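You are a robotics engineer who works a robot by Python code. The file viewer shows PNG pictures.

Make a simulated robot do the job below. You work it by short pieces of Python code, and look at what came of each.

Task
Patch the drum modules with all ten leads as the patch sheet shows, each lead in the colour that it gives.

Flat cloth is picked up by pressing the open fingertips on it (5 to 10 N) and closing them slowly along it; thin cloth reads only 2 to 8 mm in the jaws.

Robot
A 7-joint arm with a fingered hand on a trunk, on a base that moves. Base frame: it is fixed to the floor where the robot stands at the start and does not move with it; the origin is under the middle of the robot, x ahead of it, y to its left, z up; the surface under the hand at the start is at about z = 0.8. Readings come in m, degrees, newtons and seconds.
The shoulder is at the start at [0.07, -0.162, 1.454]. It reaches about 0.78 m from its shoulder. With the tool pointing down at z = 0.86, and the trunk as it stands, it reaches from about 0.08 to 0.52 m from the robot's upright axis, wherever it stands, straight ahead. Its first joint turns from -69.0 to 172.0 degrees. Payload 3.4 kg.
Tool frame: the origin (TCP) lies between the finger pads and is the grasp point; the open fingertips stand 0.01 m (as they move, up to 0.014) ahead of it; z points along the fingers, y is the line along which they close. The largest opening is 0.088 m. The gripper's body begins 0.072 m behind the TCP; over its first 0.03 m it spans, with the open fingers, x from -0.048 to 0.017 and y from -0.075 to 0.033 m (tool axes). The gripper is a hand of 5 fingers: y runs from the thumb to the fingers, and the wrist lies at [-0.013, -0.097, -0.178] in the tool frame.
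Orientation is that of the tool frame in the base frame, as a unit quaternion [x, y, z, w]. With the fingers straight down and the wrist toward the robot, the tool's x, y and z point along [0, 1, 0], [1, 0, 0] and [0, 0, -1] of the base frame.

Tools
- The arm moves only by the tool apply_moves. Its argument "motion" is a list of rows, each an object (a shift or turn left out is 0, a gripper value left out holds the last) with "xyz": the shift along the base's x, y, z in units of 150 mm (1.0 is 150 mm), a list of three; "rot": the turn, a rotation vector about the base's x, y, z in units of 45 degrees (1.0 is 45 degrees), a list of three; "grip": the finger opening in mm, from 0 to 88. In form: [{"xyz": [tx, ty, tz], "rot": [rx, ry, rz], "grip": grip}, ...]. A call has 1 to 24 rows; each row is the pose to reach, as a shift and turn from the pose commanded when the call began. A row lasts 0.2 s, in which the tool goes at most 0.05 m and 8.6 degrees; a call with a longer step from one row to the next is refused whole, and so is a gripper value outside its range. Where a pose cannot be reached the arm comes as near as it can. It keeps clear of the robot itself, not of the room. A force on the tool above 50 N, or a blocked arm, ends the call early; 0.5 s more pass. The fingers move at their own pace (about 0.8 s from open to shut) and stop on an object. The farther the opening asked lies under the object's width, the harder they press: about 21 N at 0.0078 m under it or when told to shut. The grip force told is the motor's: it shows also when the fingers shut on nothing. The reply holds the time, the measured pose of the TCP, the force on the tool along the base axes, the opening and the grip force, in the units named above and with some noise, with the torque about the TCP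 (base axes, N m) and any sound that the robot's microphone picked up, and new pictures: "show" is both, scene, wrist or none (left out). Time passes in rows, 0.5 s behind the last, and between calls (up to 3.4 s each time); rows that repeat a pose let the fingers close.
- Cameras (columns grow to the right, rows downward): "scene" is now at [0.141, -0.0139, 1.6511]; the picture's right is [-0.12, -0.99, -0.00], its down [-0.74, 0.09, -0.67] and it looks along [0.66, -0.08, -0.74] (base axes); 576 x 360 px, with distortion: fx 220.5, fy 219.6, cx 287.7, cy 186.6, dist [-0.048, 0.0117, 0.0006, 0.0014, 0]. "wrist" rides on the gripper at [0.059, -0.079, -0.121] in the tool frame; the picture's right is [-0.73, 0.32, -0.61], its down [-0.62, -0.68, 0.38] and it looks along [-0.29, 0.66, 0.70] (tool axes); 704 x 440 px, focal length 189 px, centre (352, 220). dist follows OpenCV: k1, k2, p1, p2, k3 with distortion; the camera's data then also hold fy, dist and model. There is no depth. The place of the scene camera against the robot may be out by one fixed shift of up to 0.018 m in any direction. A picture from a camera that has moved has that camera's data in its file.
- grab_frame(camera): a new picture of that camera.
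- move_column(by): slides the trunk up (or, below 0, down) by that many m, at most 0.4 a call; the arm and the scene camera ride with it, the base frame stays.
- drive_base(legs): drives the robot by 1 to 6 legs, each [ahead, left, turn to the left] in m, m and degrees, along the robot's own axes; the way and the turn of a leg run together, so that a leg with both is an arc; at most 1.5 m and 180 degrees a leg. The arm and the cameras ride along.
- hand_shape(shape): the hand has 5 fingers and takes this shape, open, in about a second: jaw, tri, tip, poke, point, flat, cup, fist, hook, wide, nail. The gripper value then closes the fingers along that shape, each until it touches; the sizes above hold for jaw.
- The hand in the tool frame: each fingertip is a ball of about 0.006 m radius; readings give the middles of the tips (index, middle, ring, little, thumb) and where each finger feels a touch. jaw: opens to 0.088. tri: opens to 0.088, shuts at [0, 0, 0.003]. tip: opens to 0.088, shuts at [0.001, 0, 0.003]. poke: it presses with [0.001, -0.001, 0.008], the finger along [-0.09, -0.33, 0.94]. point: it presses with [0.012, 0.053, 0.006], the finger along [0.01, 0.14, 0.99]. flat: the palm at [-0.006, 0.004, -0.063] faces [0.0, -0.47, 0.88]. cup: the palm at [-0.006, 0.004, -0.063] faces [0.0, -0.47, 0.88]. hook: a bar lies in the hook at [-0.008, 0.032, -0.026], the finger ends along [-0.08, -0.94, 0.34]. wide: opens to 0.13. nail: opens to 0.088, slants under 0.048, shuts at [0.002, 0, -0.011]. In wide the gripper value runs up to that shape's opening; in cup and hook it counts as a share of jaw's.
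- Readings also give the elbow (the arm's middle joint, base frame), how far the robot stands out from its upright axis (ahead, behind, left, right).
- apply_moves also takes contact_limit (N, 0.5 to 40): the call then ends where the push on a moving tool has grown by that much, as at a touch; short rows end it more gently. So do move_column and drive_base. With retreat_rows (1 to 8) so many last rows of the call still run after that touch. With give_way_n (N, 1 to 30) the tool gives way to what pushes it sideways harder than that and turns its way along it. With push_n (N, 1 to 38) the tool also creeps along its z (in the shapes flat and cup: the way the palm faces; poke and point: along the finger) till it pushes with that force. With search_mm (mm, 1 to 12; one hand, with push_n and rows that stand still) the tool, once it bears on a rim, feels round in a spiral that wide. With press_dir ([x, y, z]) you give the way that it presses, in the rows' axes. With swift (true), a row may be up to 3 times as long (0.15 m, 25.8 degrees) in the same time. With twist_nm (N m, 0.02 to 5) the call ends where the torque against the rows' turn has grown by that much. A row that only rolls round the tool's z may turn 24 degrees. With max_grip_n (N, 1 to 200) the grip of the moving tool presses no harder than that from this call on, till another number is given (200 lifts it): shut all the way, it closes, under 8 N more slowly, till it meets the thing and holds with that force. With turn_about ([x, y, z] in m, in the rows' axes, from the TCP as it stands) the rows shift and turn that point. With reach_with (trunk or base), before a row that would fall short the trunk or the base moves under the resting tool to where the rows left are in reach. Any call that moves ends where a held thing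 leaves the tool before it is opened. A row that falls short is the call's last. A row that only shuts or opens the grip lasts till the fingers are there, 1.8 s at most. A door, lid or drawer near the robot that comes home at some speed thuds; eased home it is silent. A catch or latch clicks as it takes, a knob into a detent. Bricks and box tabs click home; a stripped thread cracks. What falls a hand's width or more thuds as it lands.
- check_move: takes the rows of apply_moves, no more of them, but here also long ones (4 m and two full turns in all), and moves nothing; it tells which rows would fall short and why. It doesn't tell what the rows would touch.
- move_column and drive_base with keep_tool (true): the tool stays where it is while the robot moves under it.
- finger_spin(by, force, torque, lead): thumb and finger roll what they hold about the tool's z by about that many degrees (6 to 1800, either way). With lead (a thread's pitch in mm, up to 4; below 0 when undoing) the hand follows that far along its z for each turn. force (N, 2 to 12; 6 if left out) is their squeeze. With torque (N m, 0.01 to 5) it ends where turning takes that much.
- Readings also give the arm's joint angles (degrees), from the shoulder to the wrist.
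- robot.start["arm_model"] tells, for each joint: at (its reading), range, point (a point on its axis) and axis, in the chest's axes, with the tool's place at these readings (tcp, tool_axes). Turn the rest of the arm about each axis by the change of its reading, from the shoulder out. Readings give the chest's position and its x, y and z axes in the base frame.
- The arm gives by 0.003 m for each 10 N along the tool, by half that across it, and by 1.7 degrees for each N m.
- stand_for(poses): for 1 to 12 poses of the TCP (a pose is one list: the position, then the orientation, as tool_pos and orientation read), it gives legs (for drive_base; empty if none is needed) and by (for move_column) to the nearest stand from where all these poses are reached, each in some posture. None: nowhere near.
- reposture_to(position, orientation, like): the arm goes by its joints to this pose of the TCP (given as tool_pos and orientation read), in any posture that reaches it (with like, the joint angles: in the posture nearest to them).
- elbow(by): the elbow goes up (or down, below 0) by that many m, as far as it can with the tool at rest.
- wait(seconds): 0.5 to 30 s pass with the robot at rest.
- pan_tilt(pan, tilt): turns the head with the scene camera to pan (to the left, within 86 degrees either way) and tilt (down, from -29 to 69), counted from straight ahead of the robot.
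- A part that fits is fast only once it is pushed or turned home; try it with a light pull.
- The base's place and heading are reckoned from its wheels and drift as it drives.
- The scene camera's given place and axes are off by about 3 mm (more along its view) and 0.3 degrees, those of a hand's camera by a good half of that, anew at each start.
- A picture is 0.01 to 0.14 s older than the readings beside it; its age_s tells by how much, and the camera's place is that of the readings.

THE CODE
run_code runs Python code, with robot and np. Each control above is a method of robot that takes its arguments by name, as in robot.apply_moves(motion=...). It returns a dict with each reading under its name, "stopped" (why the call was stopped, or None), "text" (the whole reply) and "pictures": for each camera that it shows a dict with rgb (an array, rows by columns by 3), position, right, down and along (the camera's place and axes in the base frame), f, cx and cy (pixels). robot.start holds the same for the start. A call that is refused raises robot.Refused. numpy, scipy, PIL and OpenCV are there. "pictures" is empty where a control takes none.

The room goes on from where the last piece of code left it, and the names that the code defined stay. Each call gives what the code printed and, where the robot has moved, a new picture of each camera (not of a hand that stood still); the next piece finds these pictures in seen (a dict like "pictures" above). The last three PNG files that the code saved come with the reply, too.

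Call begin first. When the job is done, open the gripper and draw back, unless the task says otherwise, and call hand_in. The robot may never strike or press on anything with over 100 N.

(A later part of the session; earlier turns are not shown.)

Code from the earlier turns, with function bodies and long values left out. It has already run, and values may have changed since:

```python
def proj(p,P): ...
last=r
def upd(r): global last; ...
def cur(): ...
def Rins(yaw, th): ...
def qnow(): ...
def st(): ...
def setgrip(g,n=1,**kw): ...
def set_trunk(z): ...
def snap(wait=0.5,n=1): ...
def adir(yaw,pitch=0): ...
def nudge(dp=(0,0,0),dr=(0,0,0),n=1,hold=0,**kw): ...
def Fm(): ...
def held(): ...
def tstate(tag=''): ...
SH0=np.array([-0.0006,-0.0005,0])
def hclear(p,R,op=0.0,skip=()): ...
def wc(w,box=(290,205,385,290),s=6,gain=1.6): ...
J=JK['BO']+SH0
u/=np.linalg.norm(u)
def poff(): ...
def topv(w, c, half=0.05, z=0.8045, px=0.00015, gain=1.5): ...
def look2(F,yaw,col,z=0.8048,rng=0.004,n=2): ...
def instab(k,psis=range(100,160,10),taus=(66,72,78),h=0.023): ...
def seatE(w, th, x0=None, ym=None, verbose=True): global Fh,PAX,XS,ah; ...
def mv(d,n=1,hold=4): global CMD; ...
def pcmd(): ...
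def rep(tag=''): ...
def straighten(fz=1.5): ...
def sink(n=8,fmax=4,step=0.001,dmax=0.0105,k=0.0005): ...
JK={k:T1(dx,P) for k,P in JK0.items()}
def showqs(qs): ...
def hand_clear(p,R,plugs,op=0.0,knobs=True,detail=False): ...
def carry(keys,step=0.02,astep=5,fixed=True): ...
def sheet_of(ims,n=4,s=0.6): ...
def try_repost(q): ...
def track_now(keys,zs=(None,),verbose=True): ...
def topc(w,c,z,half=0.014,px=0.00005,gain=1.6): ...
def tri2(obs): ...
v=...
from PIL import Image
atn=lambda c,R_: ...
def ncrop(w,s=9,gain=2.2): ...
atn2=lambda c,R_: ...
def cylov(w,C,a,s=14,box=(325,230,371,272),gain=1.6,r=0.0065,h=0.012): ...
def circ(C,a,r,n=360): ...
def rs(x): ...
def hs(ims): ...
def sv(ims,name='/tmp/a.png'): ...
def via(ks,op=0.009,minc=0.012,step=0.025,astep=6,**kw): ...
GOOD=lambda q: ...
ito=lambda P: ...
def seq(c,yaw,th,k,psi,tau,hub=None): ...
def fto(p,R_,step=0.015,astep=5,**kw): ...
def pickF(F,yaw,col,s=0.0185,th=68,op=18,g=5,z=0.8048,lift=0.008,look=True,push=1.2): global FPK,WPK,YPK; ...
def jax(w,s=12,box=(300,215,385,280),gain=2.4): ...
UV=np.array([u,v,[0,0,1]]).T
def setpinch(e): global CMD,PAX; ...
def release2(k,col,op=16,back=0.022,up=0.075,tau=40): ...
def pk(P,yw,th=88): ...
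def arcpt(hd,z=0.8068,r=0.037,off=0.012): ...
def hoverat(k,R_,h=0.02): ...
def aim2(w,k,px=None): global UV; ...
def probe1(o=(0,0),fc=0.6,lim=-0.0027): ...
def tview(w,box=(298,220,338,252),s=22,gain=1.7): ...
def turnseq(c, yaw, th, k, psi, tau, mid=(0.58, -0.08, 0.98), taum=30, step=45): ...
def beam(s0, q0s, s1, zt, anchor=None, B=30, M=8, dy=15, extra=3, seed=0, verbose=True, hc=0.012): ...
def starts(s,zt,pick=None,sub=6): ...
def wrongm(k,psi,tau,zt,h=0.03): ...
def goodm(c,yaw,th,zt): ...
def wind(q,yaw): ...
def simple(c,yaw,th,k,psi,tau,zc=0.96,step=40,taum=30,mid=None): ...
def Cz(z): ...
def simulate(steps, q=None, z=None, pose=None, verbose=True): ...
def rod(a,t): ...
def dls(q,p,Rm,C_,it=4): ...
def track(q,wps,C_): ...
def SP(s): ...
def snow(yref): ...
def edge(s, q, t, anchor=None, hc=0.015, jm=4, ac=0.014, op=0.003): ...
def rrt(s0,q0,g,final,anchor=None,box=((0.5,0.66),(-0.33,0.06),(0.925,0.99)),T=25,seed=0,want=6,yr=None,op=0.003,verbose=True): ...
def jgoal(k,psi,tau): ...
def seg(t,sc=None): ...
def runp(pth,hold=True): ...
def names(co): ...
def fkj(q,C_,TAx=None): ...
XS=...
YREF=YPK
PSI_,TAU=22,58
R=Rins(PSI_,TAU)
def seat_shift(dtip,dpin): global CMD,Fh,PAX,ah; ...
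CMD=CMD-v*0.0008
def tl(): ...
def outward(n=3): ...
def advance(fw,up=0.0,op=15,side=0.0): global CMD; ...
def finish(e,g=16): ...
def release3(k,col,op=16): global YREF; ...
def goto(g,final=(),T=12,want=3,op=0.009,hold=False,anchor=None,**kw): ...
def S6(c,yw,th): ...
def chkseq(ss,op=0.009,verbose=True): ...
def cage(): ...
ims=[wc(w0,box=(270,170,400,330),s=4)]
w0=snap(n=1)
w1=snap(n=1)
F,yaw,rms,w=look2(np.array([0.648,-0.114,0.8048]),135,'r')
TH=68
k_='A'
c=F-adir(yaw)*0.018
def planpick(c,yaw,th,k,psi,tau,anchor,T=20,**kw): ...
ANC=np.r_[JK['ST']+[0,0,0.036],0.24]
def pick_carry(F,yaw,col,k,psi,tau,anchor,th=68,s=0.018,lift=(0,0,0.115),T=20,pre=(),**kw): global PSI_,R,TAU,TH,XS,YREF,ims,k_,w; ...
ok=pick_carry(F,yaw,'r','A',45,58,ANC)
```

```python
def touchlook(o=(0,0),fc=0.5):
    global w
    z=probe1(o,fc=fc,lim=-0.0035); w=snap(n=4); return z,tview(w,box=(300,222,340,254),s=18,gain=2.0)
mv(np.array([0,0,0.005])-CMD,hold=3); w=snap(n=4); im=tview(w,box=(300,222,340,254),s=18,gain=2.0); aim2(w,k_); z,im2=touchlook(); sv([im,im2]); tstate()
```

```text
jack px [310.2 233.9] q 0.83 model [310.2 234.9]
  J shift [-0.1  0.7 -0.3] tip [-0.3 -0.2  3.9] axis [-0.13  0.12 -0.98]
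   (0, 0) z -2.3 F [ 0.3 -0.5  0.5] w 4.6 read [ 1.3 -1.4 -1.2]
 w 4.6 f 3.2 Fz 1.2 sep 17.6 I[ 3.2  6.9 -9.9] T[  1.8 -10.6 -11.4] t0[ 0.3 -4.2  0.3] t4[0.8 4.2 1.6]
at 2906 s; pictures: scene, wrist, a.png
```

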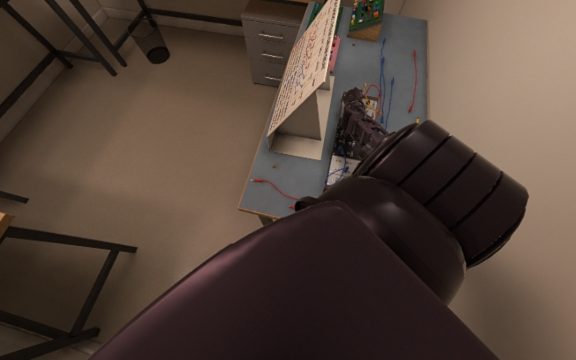

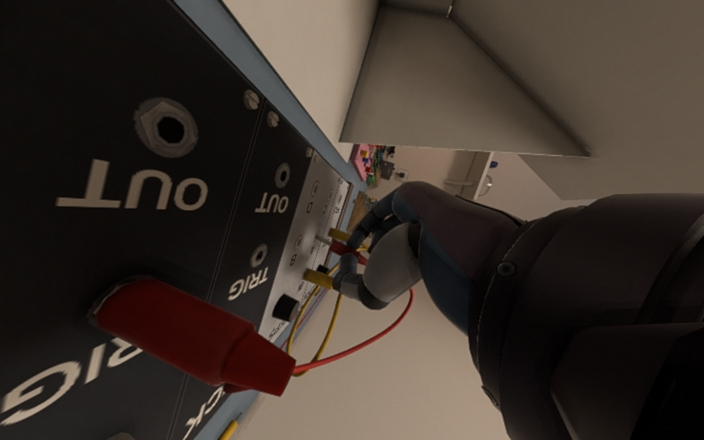

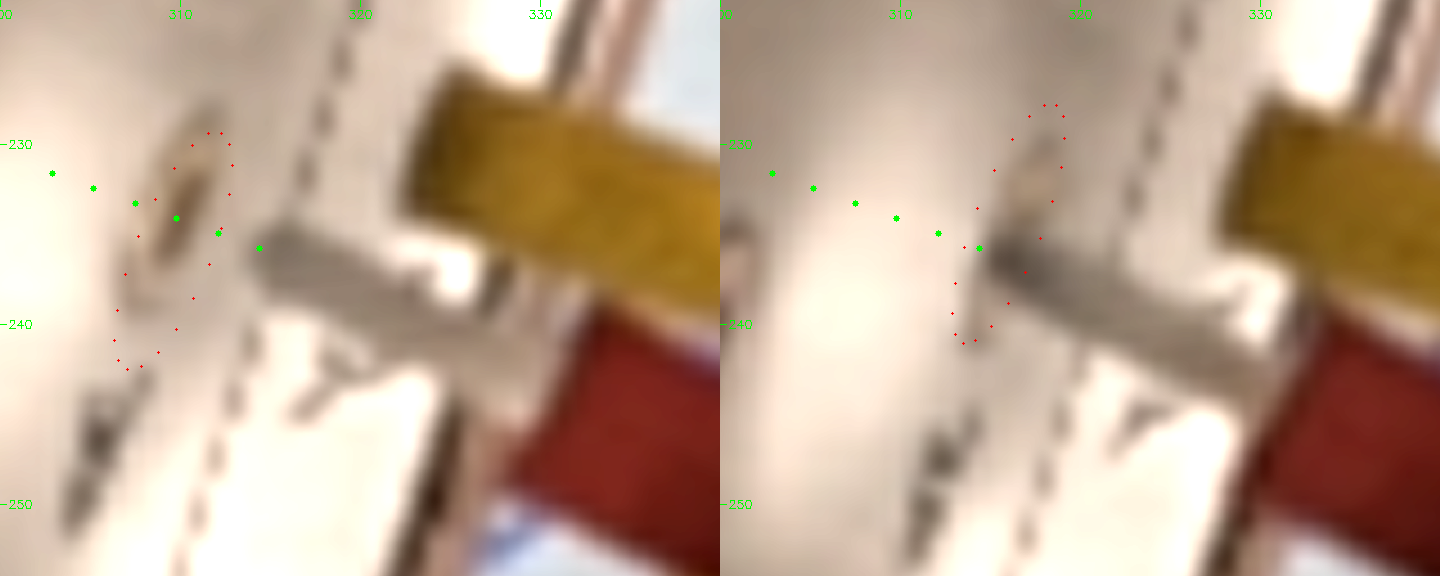

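```python
z1,im1=touchlook((2.2,0.5)); sv([im2,im1]); tstate()
```

```text
(2.2, 0.5) z -3.5 F [ 0.3 -0.   0.9] w 4.6 read [ 1.9 -1.1 -1.4]
 w 4.6 f 2.6 Fz 1.1 sep 17.6 I[ 3.2  6.9 -9.9] T[  1.8 -10.6 -11.4] t0[-0.4 -4.2  1.2] t4[0.5 4.2 2. ]
at 2921 s; pictures: scene, wrist, a.png
```

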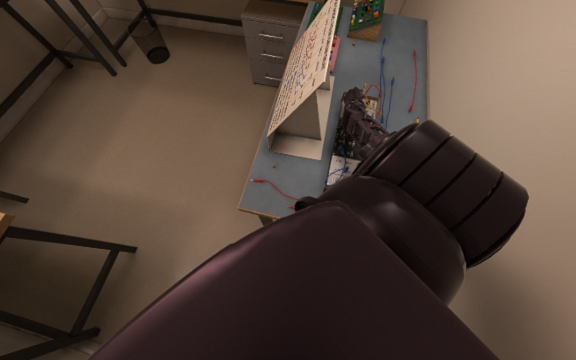

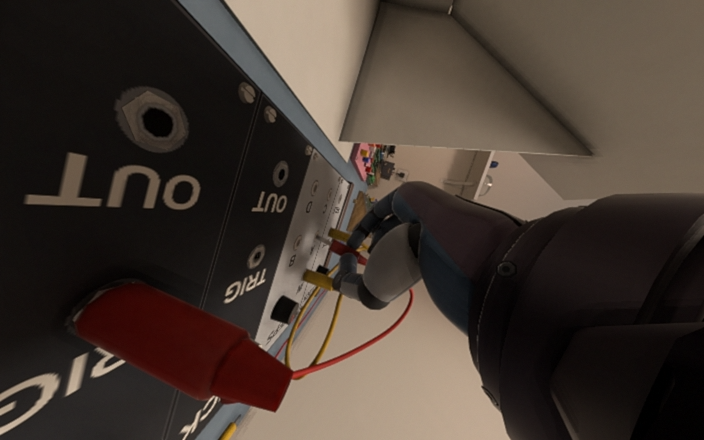

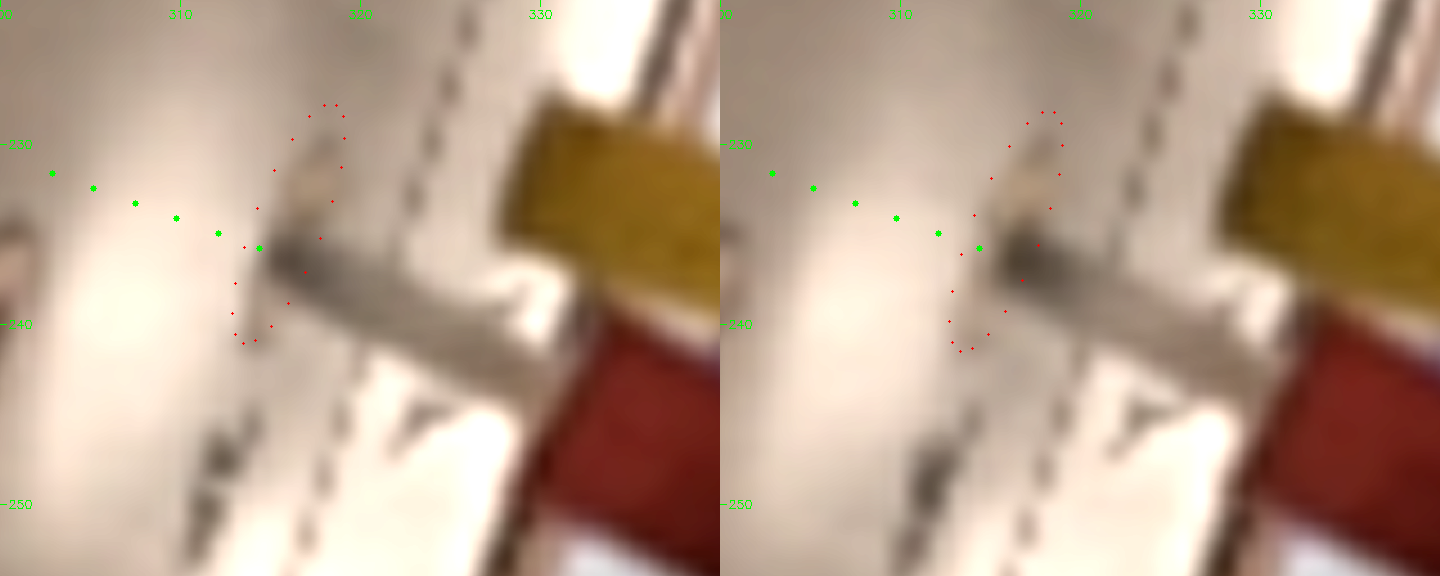

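```python
CMD=CMD+[0,0,0.002]
z2,im3=touchlook((1.3,1.5)); sv([im1,im3]); tstate()
```

```text
(1.3, 1.5) z -0.4 F [ 0.4 -0.4  1. ] w 4.6 read [ 1.9  0.8 -1.3]
 w 4.6 f 3.4 Fz 0.8 sep 17.6 I[ 3.2  6.9 -9.9] T[  1.8 -10.6 -11.4] t0[ 0.3 -4.3  0.3] t4[-0.1  4.7  0.9]
at 2928 s; pictures: scene, wrist, a.png
```

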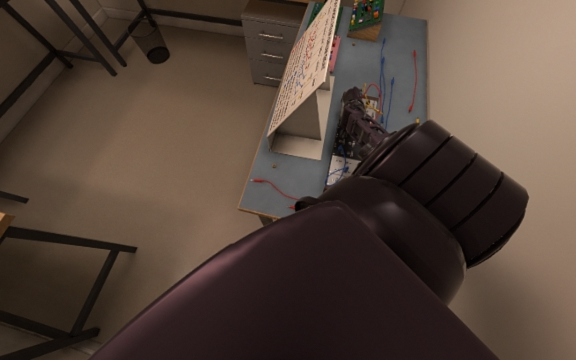

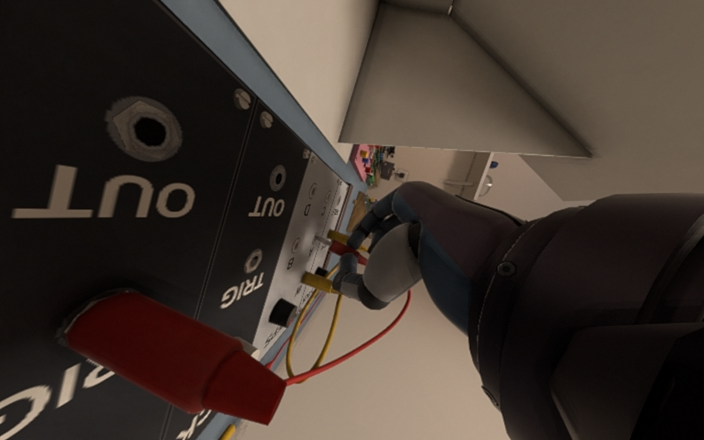

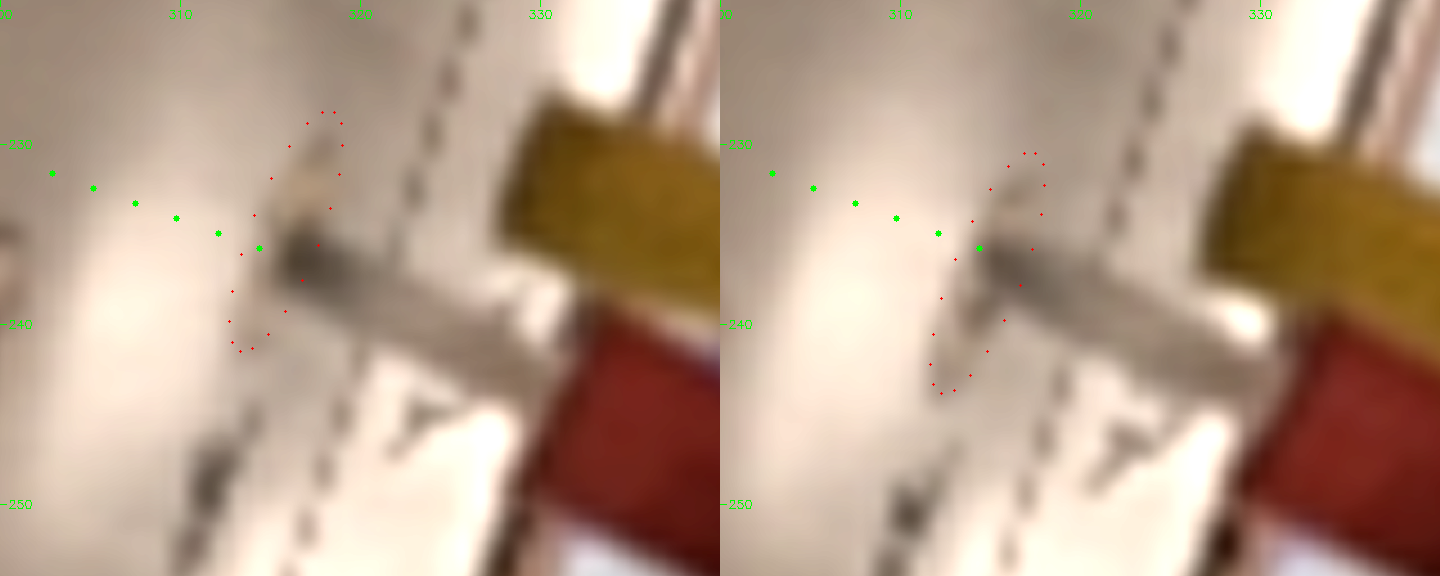

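```python
z2,im4=touchlook((3.3,0.9)); sv([im1,im4]); tstate()
```

```text
(3.3, 0.9) z -1.9 F [0.1 0.1 1. ] w 4.6 read [ 3.1 -0.9 -2.1]
 w 4.6 f 3.2 Fz 0.3 sep 17.6 I[ 3.2  6.9 -9.9] T[  1.8 -10.6 -11.4] t0[-1.4 -4.6  1. ] t4[-0.6  4.7  1.3]
at 2939 s; pictures: scene, wrist, a.png
```

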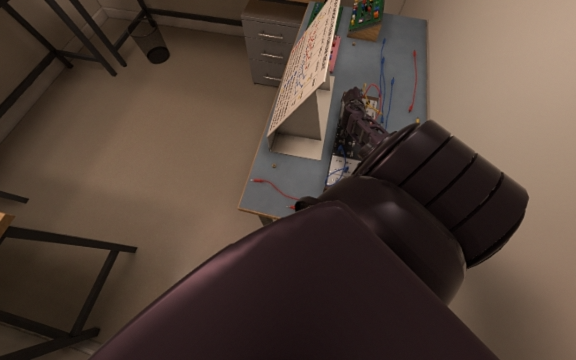

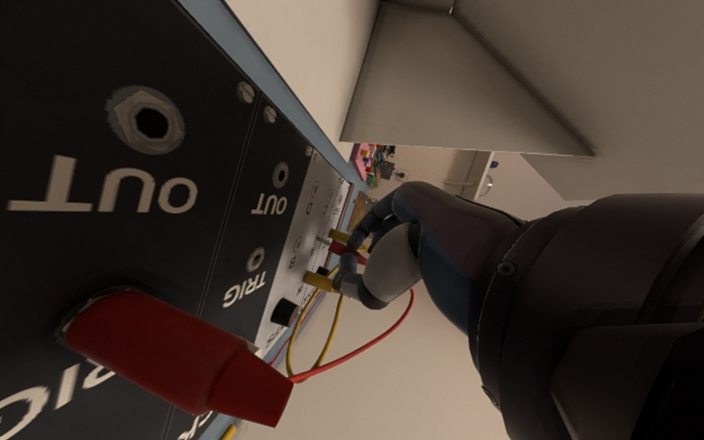

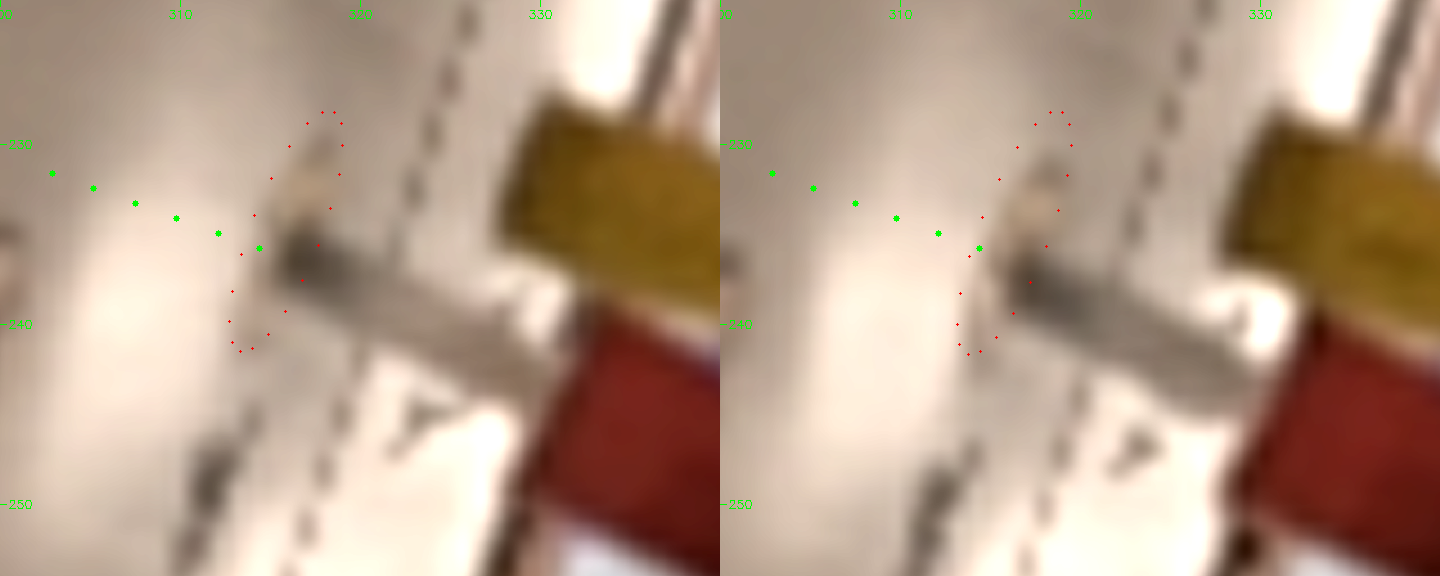

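```python
seat_shift(-0.0034,-0.001); CMD=np.r_[0,0,-0.0023]; e=pcmd(); print(np.round(e@UV*1000,1)); CMD=CMD+v*0.0017
ok=straighten(fz=1.3); tstate(); w2=snap(n=2)
if ok:
    for i in range(2):
        sink(1,fmax=2.2,dmax=0.02)
        if last['grip_width']<0.003 or Fm()[2]>2.2: break
w3=snap(n=2); tstate(); print(outward()); sv([jax(x,9,gain=2.2) for x in (w2,w3)])
```

```text
tip moved [-3.3  0.   0.9] axis [-0.21  0.12 -0.97]
[ 6.4 -3.7 27.4]
  str pinch cmd 5.1 -1.6 h 26.9 read 5.5 -2.4 27.8 | F 0.7 0.1 1.6 w 4.6 g 3 
  str pinch cmd 3.8 -1.2 h 26.9 read 2.7 -4.0 28.4 | F 0.5 -0.1 1.4 w 4.6 g 3 
  str pinch cmd 2.4 -0.8 h 26.9 read 2.3 -3.8 28.8 | F 0.4 -0.1 1.0 w 4.6 g 3 
  str pinch cmd 1.1 -0.3 h 26.9 read 1.0 -2.4 27.4 | F 0.4 0.0 0.3 w 4.6 g 3 
  str pinch cmd 0.0 0.0 h 26.4 read 0.7 -1.8 26.7 | F 0.4 0.2 1.0 w 4.6 g 4 
 w 4.6 f 3.6 Fz 1.0 sep 17.6 I[ 3.2  6.9 -9.9] T[  1.8 -10.6 -11.4] t0[-0.2 -3.7  3.2] t4[-0.9  4.1  2.4]
   pinch cmd 0.0 0.0 h 25.4 read -1.5 -3.3 26.2 | F 0.7 0.1 1.8 w 4.6 g 3 
   pinch cmd 0.4 0.1 h 24.4 read 1.5 -1.7 25.6 | F 0.1 0.1 2.1 w 3.6 g 5 
 w 2.8 f 5.1 Fz 2.4 sep 16.9 I[  3.   6. -10.] T[  2.6 -10.9 -10.7] t0[-0.2 -4.3  4.5] t4[-1.5  4.4  3.8]
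0.006513770954196525
at 2949 s; pictures: scene, wrist, a.png
```

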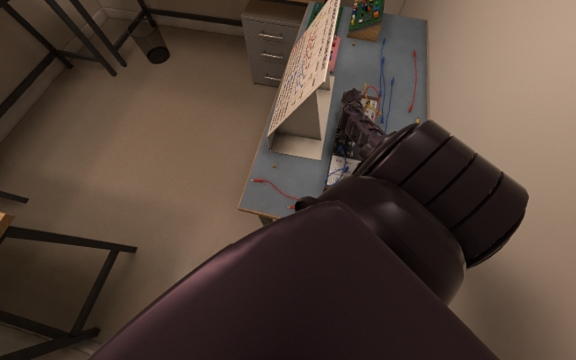

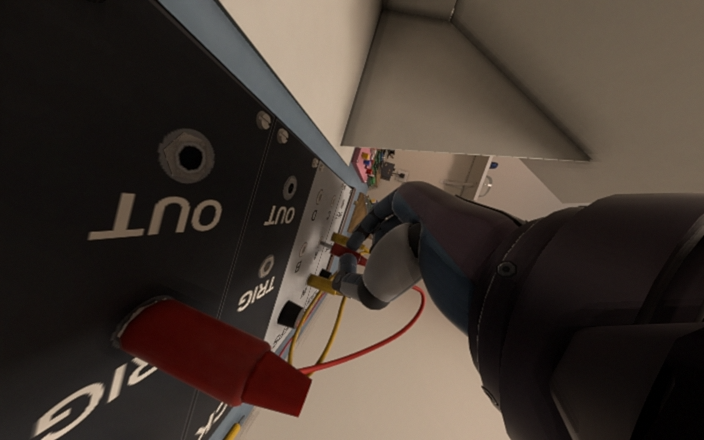

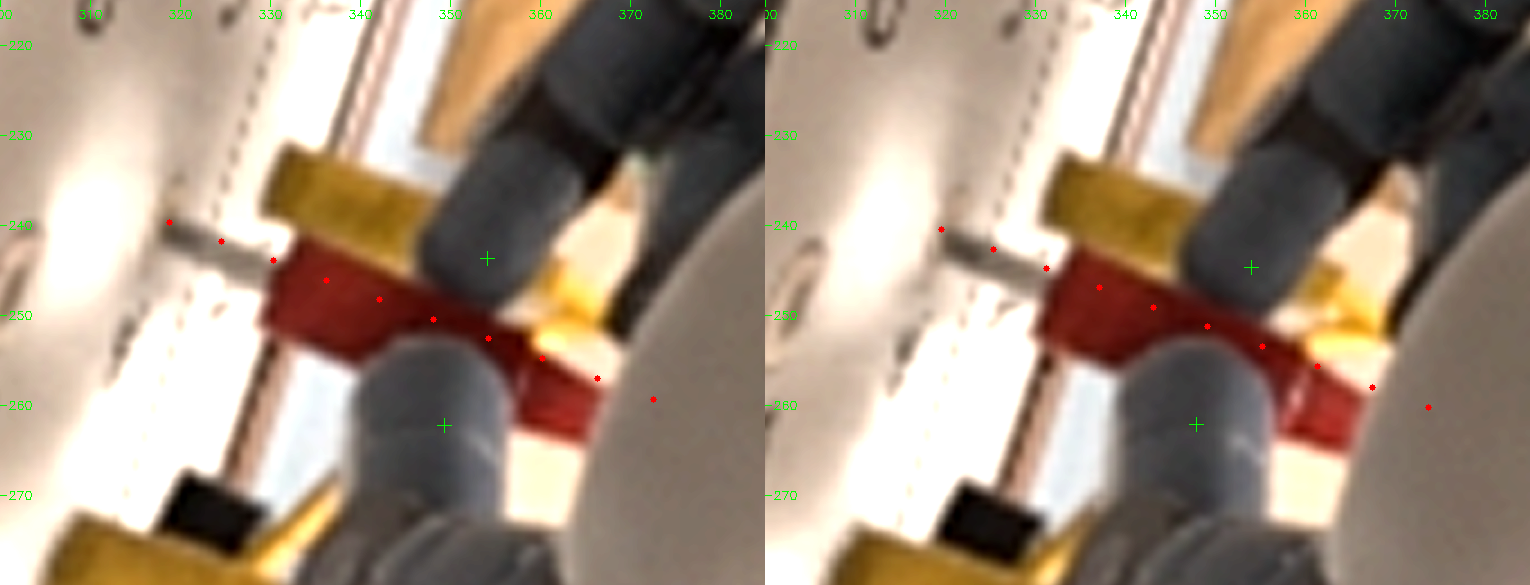

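```python
def recatch(fw,up=0.003,side=0.0,op=14):
    p_,R_=cur(); d=adir(PSI_)*fw+adir(PSI_+90)*side+[0,0,up]; print('  room',hclear(p_+d,R_,op/2000,skip=(k_,)))
    advance(fw,up,op,side); upd(robot.apply_moves(motion=[{'grip':0}]*6,max_grip_n=6)); tstate('  shut'); o_=outward(); w=snap(n=2); p_,R_=cur(); T=np.array(w['tips'])[[0,4]]
    print('  outward',o_,'mid',np.round((p_+R_.apply(T.mean(0))-J)@UV*1000,1),'F',np.round(Fm()@UV,1)); return w
w=recatch(0.0068,0.0035); sv([jax(w,12,gain=2.2)])
```

```text
room (0.0085, 'IN')
  shut w 5.7 f 6.0 Fz 0.2 sep 18.2 I[  2.7   6.9 -11.1] T[  2.2 -11.2 -12.8] t0[ 0.3 -2.8 -1.7] t4[0.2 4.6 1. ]
  outward -0.0003852890462431736 mid [ 3.8 -3.2 29.3] F [0.2 0.1 0.2]
at 2954 s; pictures: scene, wrist, a.png
```

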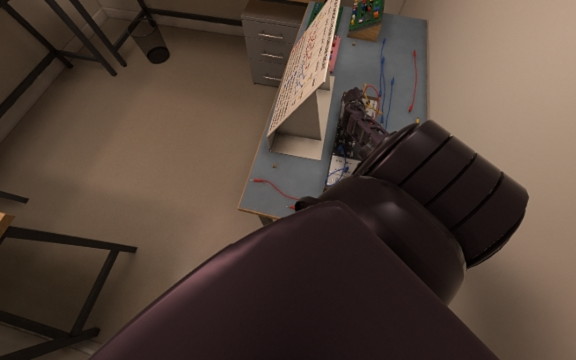

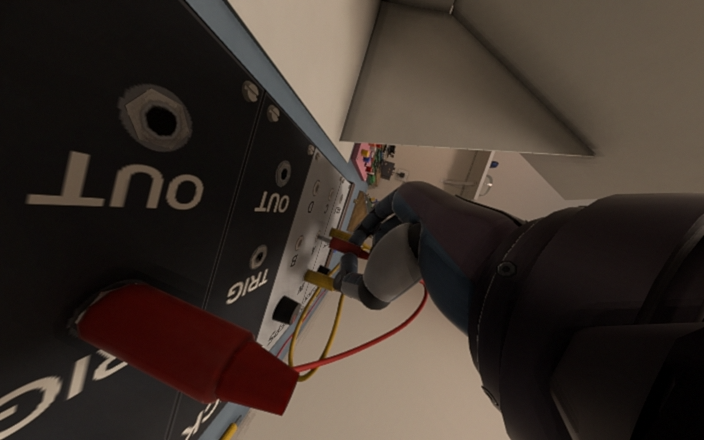

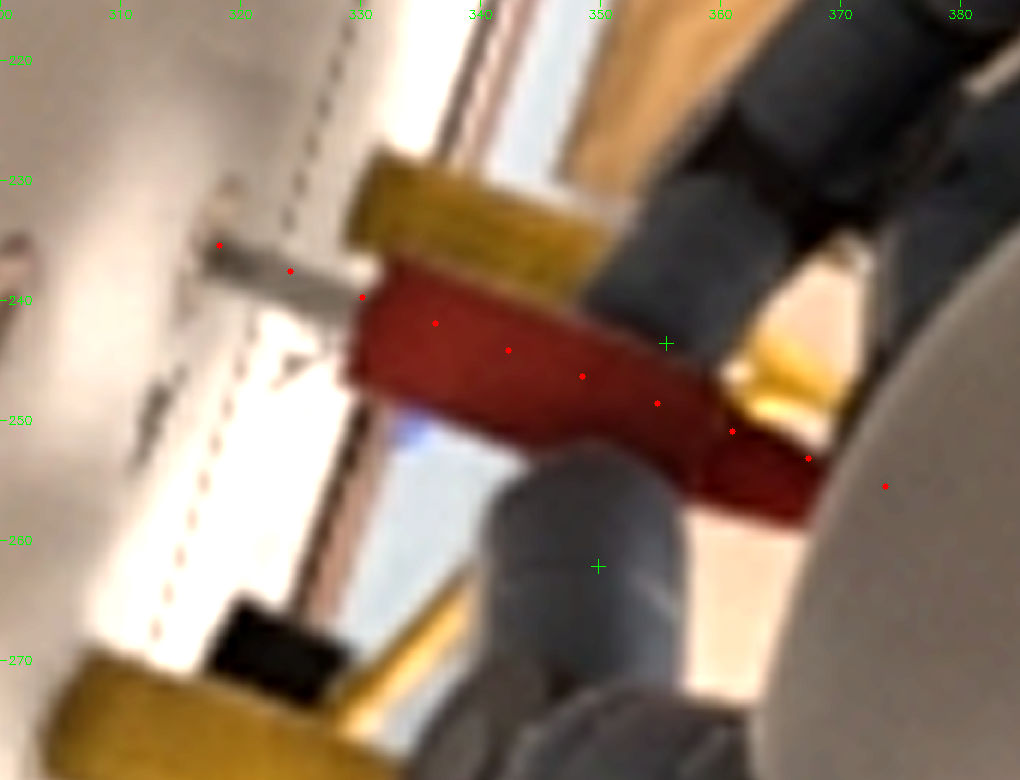

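```python
ok,w2,w3=finish(u*0.0008-v*0.0006+[0,0,0.029]); print(ok); sv([jax(x,9,gain=2.2) for x in (w2,w3)])
if ok: release3('A','r'); w=snap(n=2)
```

```text
str pinch cmd 0.0 0.0 h 28.5 read 3.2 -3.0 29.2 | F 0.3 0.2 0.7 w 5.7 g 6 
   pinch cmd 0.0 0.0 h 27.5 read 3.3 -2.1 29.6 | F 0.4 0.0 1.8 w 5.0 g 6 
   pinch cmd 0.0 0.0 h 26.5 read 3.9 -2.6 29.3 | F 0.6 0.7 3.1 w 5.0 g 6 
   pinch cmd 0.3 0.3 h 25.5 read 3.4 -2.7 29.0 | F 1.0 -0.3 4.4 w 5.0 g 6 
 w 5.0 f 6.1 Fz 4.4 sep 17.9 I[  2.7   6.9 -11.1] T[  1.5 -11.  -11.3] t0[ 0.4 -3.5 -1.1] t4[ 0.4  5.2 -0.2]
   pinch cmd 0.3 0.3 h 25.0 read 3.0 -2.9 27.3 | F 0.7 -0.3 3.1 w 4.8 g 15 
   pinch cmd 0.6 0.3 h 23.5 read 4.5 -1.0 25.3 | F 0.4 -0.3 3.4 w 4.8 g 16 
   pinch cmd 0.6 0.3 h 22.0 read 4.3 -1.5 24.9 | F 0.5 -0.1 5.0 w 5.0 g 16 
   pinch cmd 0.5 0.4 h 21.0 read 4.8 -3.0 25.2 | F -0.1 -1.2 6.3 w 5.1 g 16 
   pinch cmd 0.6 -0.0 h 20.0 read 5.0 -3.4 24.8 | F 0.4 -0.1 7.2 w 5.0 g 16 
   pinch cmd 0.4 0.0 h 19.0 read 4.8 -3.2 24.6 | F 1.0 -0.6 7.8 w 5.0 g 16 
   pinch cmd 0.9 -0.2 h 18.0 read 5.0 -4.2 22.5 | F -0.1 -0.7 9.1 w 5.0 g 16 
   pinch cmd 1.0 -0.5 h 17.0 read 4.4 -2.9 21.7 | F 0.0 -1.4 9.9 w 4.8 g 16 
   pinch cmd 1.0 -1.0 h 16.0 read 4.7 -2.5 22.0 | F 0.9 -0.8 11.7 w 4.7 g 16 
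   pinch cmd 1.3 -1.4 h 15.0 read 6.1 -4.4 20.6 | F 1.6 -1.2 10.3 w 3.3 g 16 
   pinch cmd 2.0 -1.8 h 14.0 read 7.4 -5.4 20.6 | F 3.0 -1.2 10.2 w 1.8 g 16 
   pinch cmd 2.9 -2.3 h 13.0 read 8.3 -5.2 16.9 | F 2.3 -0.9 9.9 w 0.0 g 16 
   pinch cmd 3.8 -2.6 h 12.0 read 8.3 -4.3 17.1 | F 0.3 -0.0 6.7 w 0.0 g 16 
 w 0.0 f 15.7 Fz 6.7 sep 8.0 I[ 3.9  0.8 -9.5] T[ -1.3  -5.1 -11.1] t1[-2.1  0.2 22.4]
False
at 2974 s; pictures: scene, wrist, a.png
```

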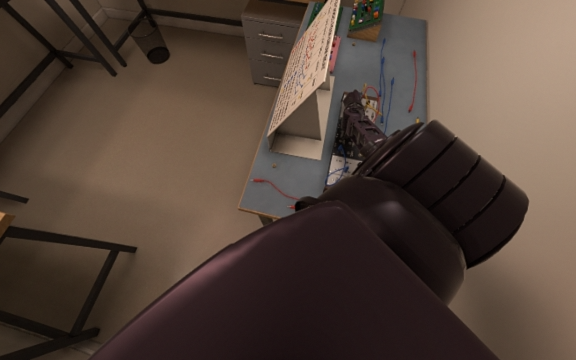

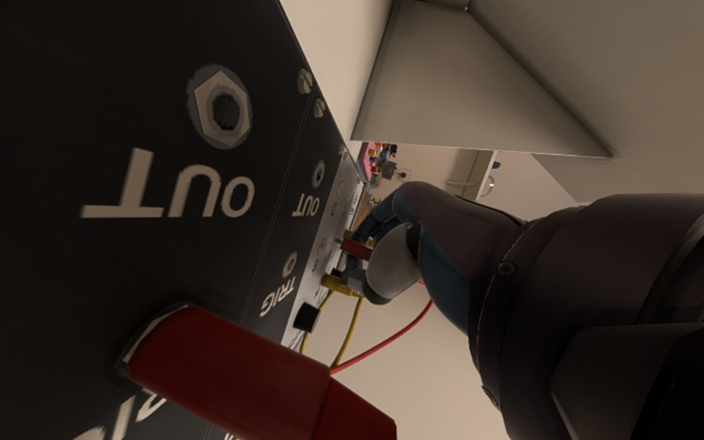

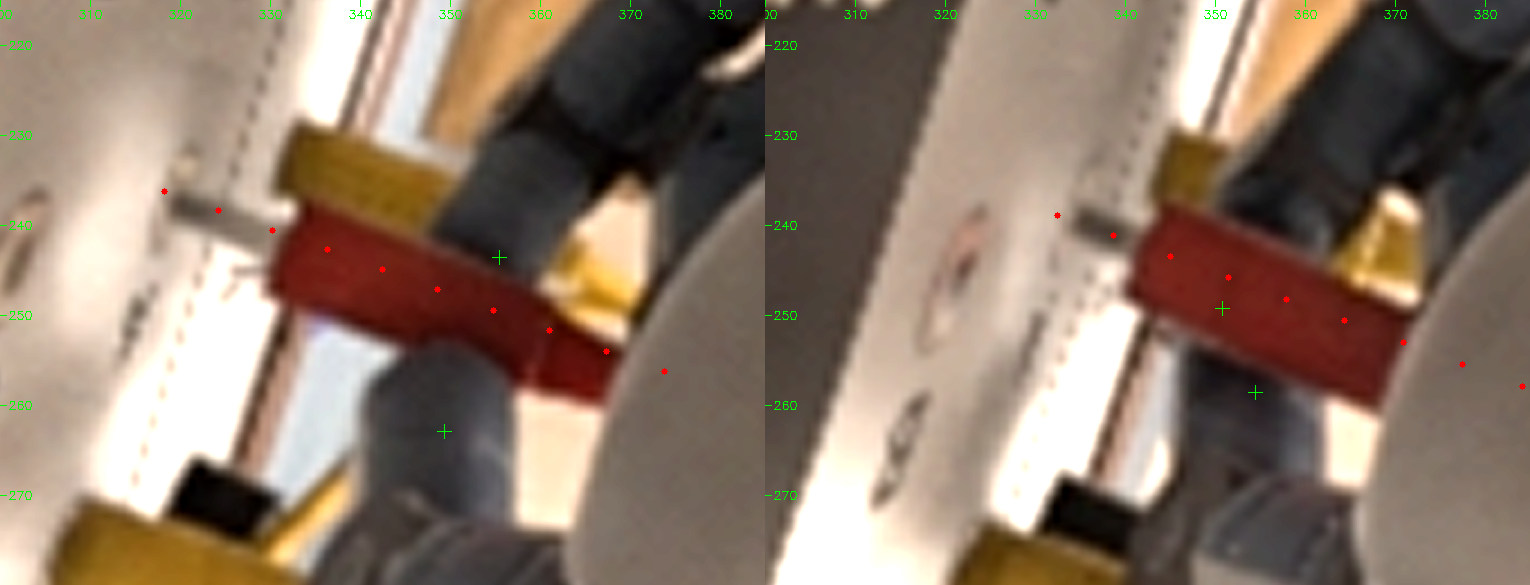

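```python
def laty(k):
    y=cur()[1].apply([0,1,0]); f=Fm()@y; return y*np.clip(f*k,-0.0006,0.0006)*(abs(f)>0.6)
def sink(n=8,fmax=4,step=0.001,dmax=0.03,k=0.0004):
    for i in range(n):
        mv(np.r_[laty(k)[:2],-step]); sn=rep()
        if sn or Fm()[2]>fmax or not held(): return sn
    return False
def home(n=14,fmax=13.5,hmin=0.010):
    for i in range(n):
        f=Fm(); mv(np.r_[laty(0.0004)[:2],-0.0015 if f[2]<5 else -0.001],hold=3); sn=rep()
        if sn:
            for j in range(3):
                if Fm()[2]<7: mv([0,0,-0.001],hold=3); rep('after')
            return True
        if Fm()[2]>fmax or not held() or poff()[2]<hmin or last['grip_width']<0.0018: return False
    return False
mv([0,0,0.006],hold=2); print(Fm()); p_,R_=cur(); e=p_+R_.apply(np.array([0.0022,-0.002,-0.011]))-J; print(np.round(e@UV*1000,1))
d=u*0.0028-v*0.0026-e; d[2]=0; print(d@adir(PSI_),d@adir(PSI_+90))
w=recatch(d@adir(PSI_),0.0245-e[2],d@adir(PSI_+90)); sv([jax(w,12,gain=2.2)])
```

```text
[-0.39  0.42  0.14]
[ 9.2 -5.5 17.6]
-0.006936949397943457 -0.0010942069265185213
  room (0.0099, 'IN')
  shut w 5.8 f 2.7 Fz 0.1 sep 19.1 I[  2.7   6.5 -10. ] T[  1.5 -12.5 -12. ] t0[ 0.4 -3.2 -0.6] t4[-0.1  5.6 -0.3]
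  outward -0.0012536138678844097 mid [ 0.1 -3.9 27.3] F [-0.   0.3 -0.3]
at 2982 s; pictures: scene, wrist, a.png
```

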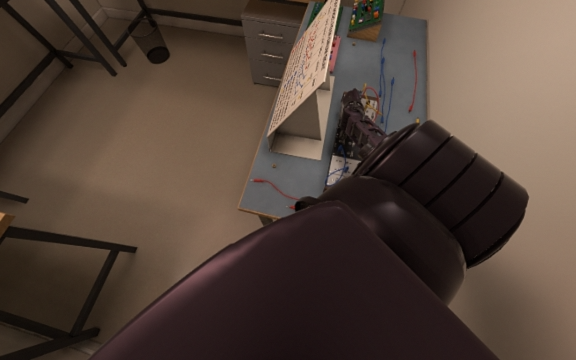

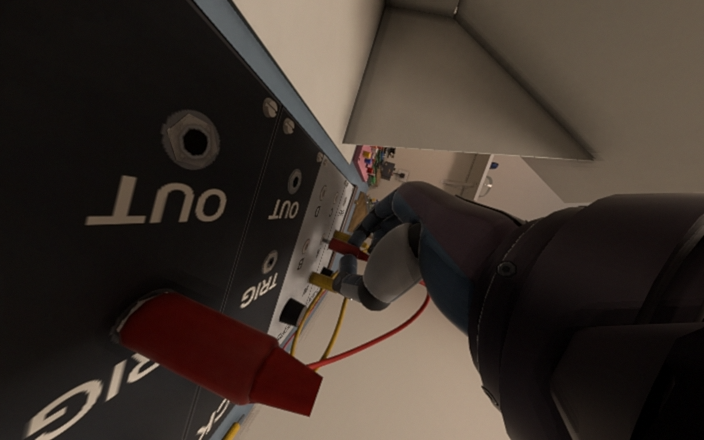

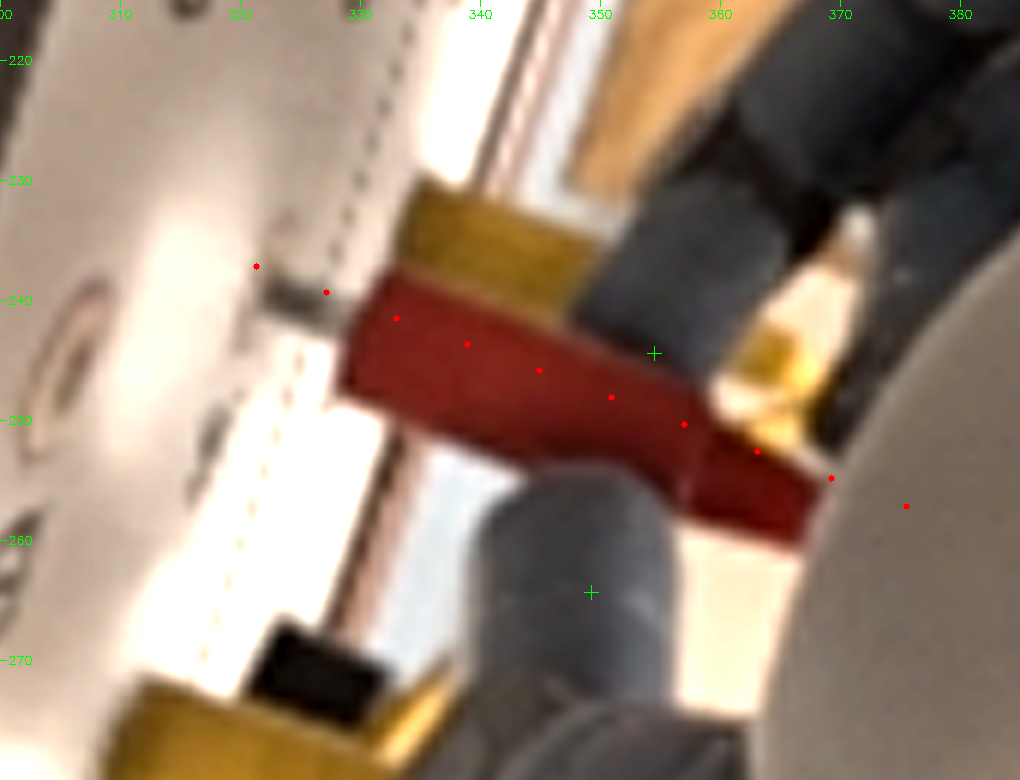

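```python
w2=recatch(-0.002,-0.0005,0.0008); setpinch(np.array([0,0,0.0265])); upd(robot.apply_moves(motion=[{'grip':0}]*5,max_grip_n=17)); tstate('firm')
ok=home(); tstate(); w3=snap(n=2); print(ok); sv([jax(x,9,gain=2.2) for x in (w2,w3)])
if ok: release3('A','r'); w=snap(n=2)
```

```text
room (0.0134, 'IN')
  shut w 5.1 f 6.2 Fz 0.1 sep 17.0 I[  2.5   6.1 -10.7] T[  2.5 -10.8 -12.3] t0[ 1.1 -3.3 -0.4] t4[-0.7  3.3  0.3]
  outward -3.4798135217474676e-05 mid [-0.1 -0.9 25.3] F [ 0.3  0.4 -0.2]
firm w 4.5 f 17.3 Fz 0.1 sep 17.2 I[  3.3   6.7 -10.9] T[  1.6 -10.4 -11.6] t0[-0.2 -4.4 -0.5] t4[-0.2  4.4 -0.3]
   pinch cmd 0.0 0.0 h 25.0 read -0.6 -0.6 24.8 | F 0.2 0.4 1.5 w 4.5 g 17 
   pinch cmd -0.1 -0.1 h 23.5 read 1.5 -1.6 25.2 | F 0.1 0.5 4.2 w 4.5 g 17 
   pinch cmd -0.1 -0.1 h 22.0 read 0.2 -1.4 23.5 | F 0.2 0.6 5.2 w 4.6 g 17 
   pinch cmd 0.1 0.1 h 21.0 read 0.4 -0.9 23.0 | F -0.2 -0.1 6.3 w 4.6 g 17 
   pinch cmd 0.1 0.1 h 20.0 read -0.5 -0.1 22.1 | F 0.2 -0.5 8.2 w 4.6 g 17 
   pinch cmd 0.0 0.1 h 19.0 read -0.2 -0.1 21.6 | F -0.8 0.4 8.6 w 4.7 g 17 
   pinch cmd 0.0 0.1 h 18.0 read 1.8 -1.9 21.2 | F -0.1 -0.3 9.9 w 4.7 g 17 
   pinch cmd 0.1 0.1 h 17.0 read -0.1 -0.3 18.7 | F -1.8 -0.8 8.8 w 4.7 g 17 
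   pinch cmd -0.2 -0.3 h 16.0 read 1.0 -0.8 17.6 | F -0.6 0.1 7.9 w 4.8 g 17 ['heard: snap']
 w 4.8 f 17.0 Fz 7.9 sep 16.5 I[  3.3   6.7 -10.9] T[  2.   -9.7 -12.1] t0[-0.2 -3.2 -0.6] t4[0.1 3.8 0. ]
True
  out ([(0.0142, 'BO'), (0.0242, 'BO')], np.float64(40.558269653709814), np.float64(0.03035531920320647))
  released None [ 0.8  0.2 -0.7] [-16.2, 56.5, 7.1, 80.8, 13.0, -40.6, 11.8] 0.04978709009567405
at 3003 s; pictures: scene, wrist, a.png
```

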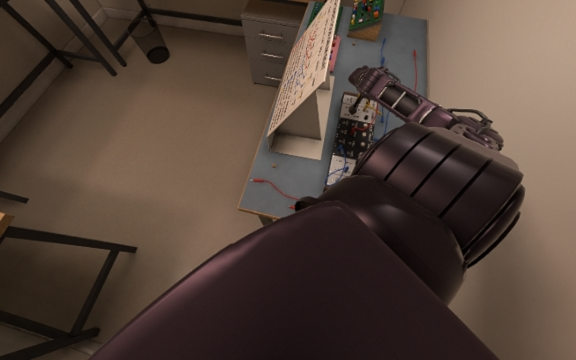

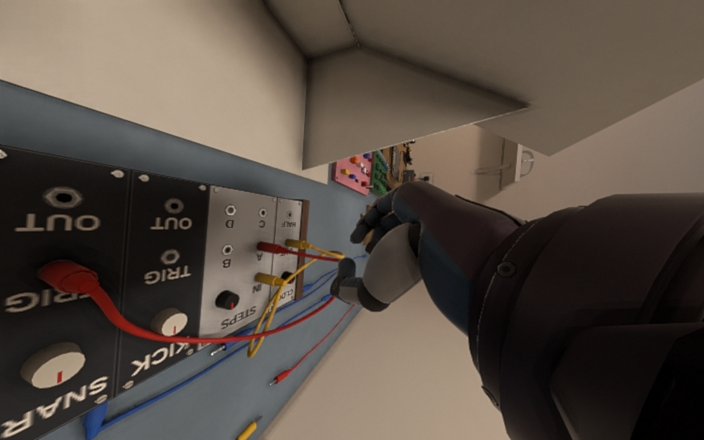

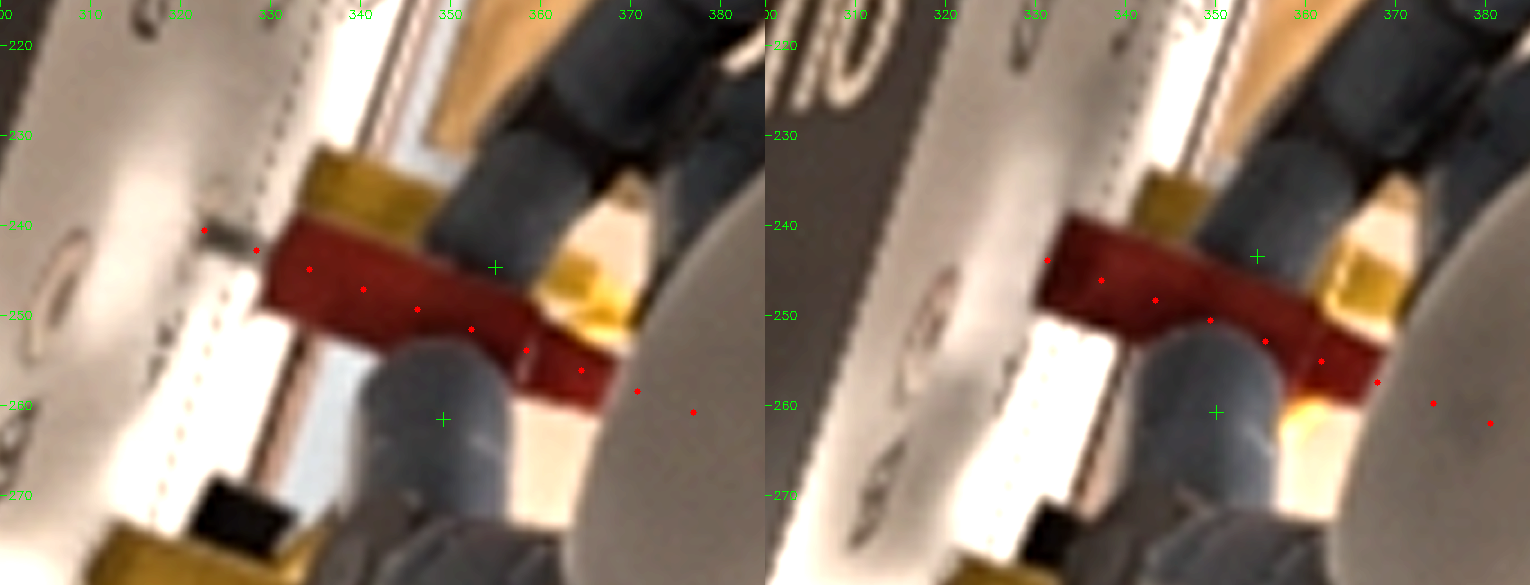

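```python
s=snow(YREF); seg(s+[-0.0,-0.01,0.04,0,-12,0]); w0=snap(n=1); set_trunk(1.2); print(last['joint angles'])
ok=goto((0.66,0.03,0.96,185,95),box=((0.5,0.66),(-0.2,0.06),(0.955,1.0))); w=snap(n=3); sv([topv(w,(0.66,0.17),half=0.16,px=0.0004)]); Image.fromarray(w0['rgb']).save('/tmp/b.png')
```

```text
[-43.9, 69.4, 49.8, 98.6, 49.8, -59.5, 0.0]
  nodes 3 solutions 3 1s
  margin 19 end [-39.  65.  59.  65.  58. -60.   5.]
     [0.66, 0.03, 0.96, 185.0, 95.0, 1.2]
   [0.66, 0.03, 0.96, 185.0, 95.0, 1.2] w 17.0 f 0.1 [-37, 64, 59, 67, 55, -61, 5] 0.047
at 3010 s; pictures: scene, wrist, a.png, b.png
```

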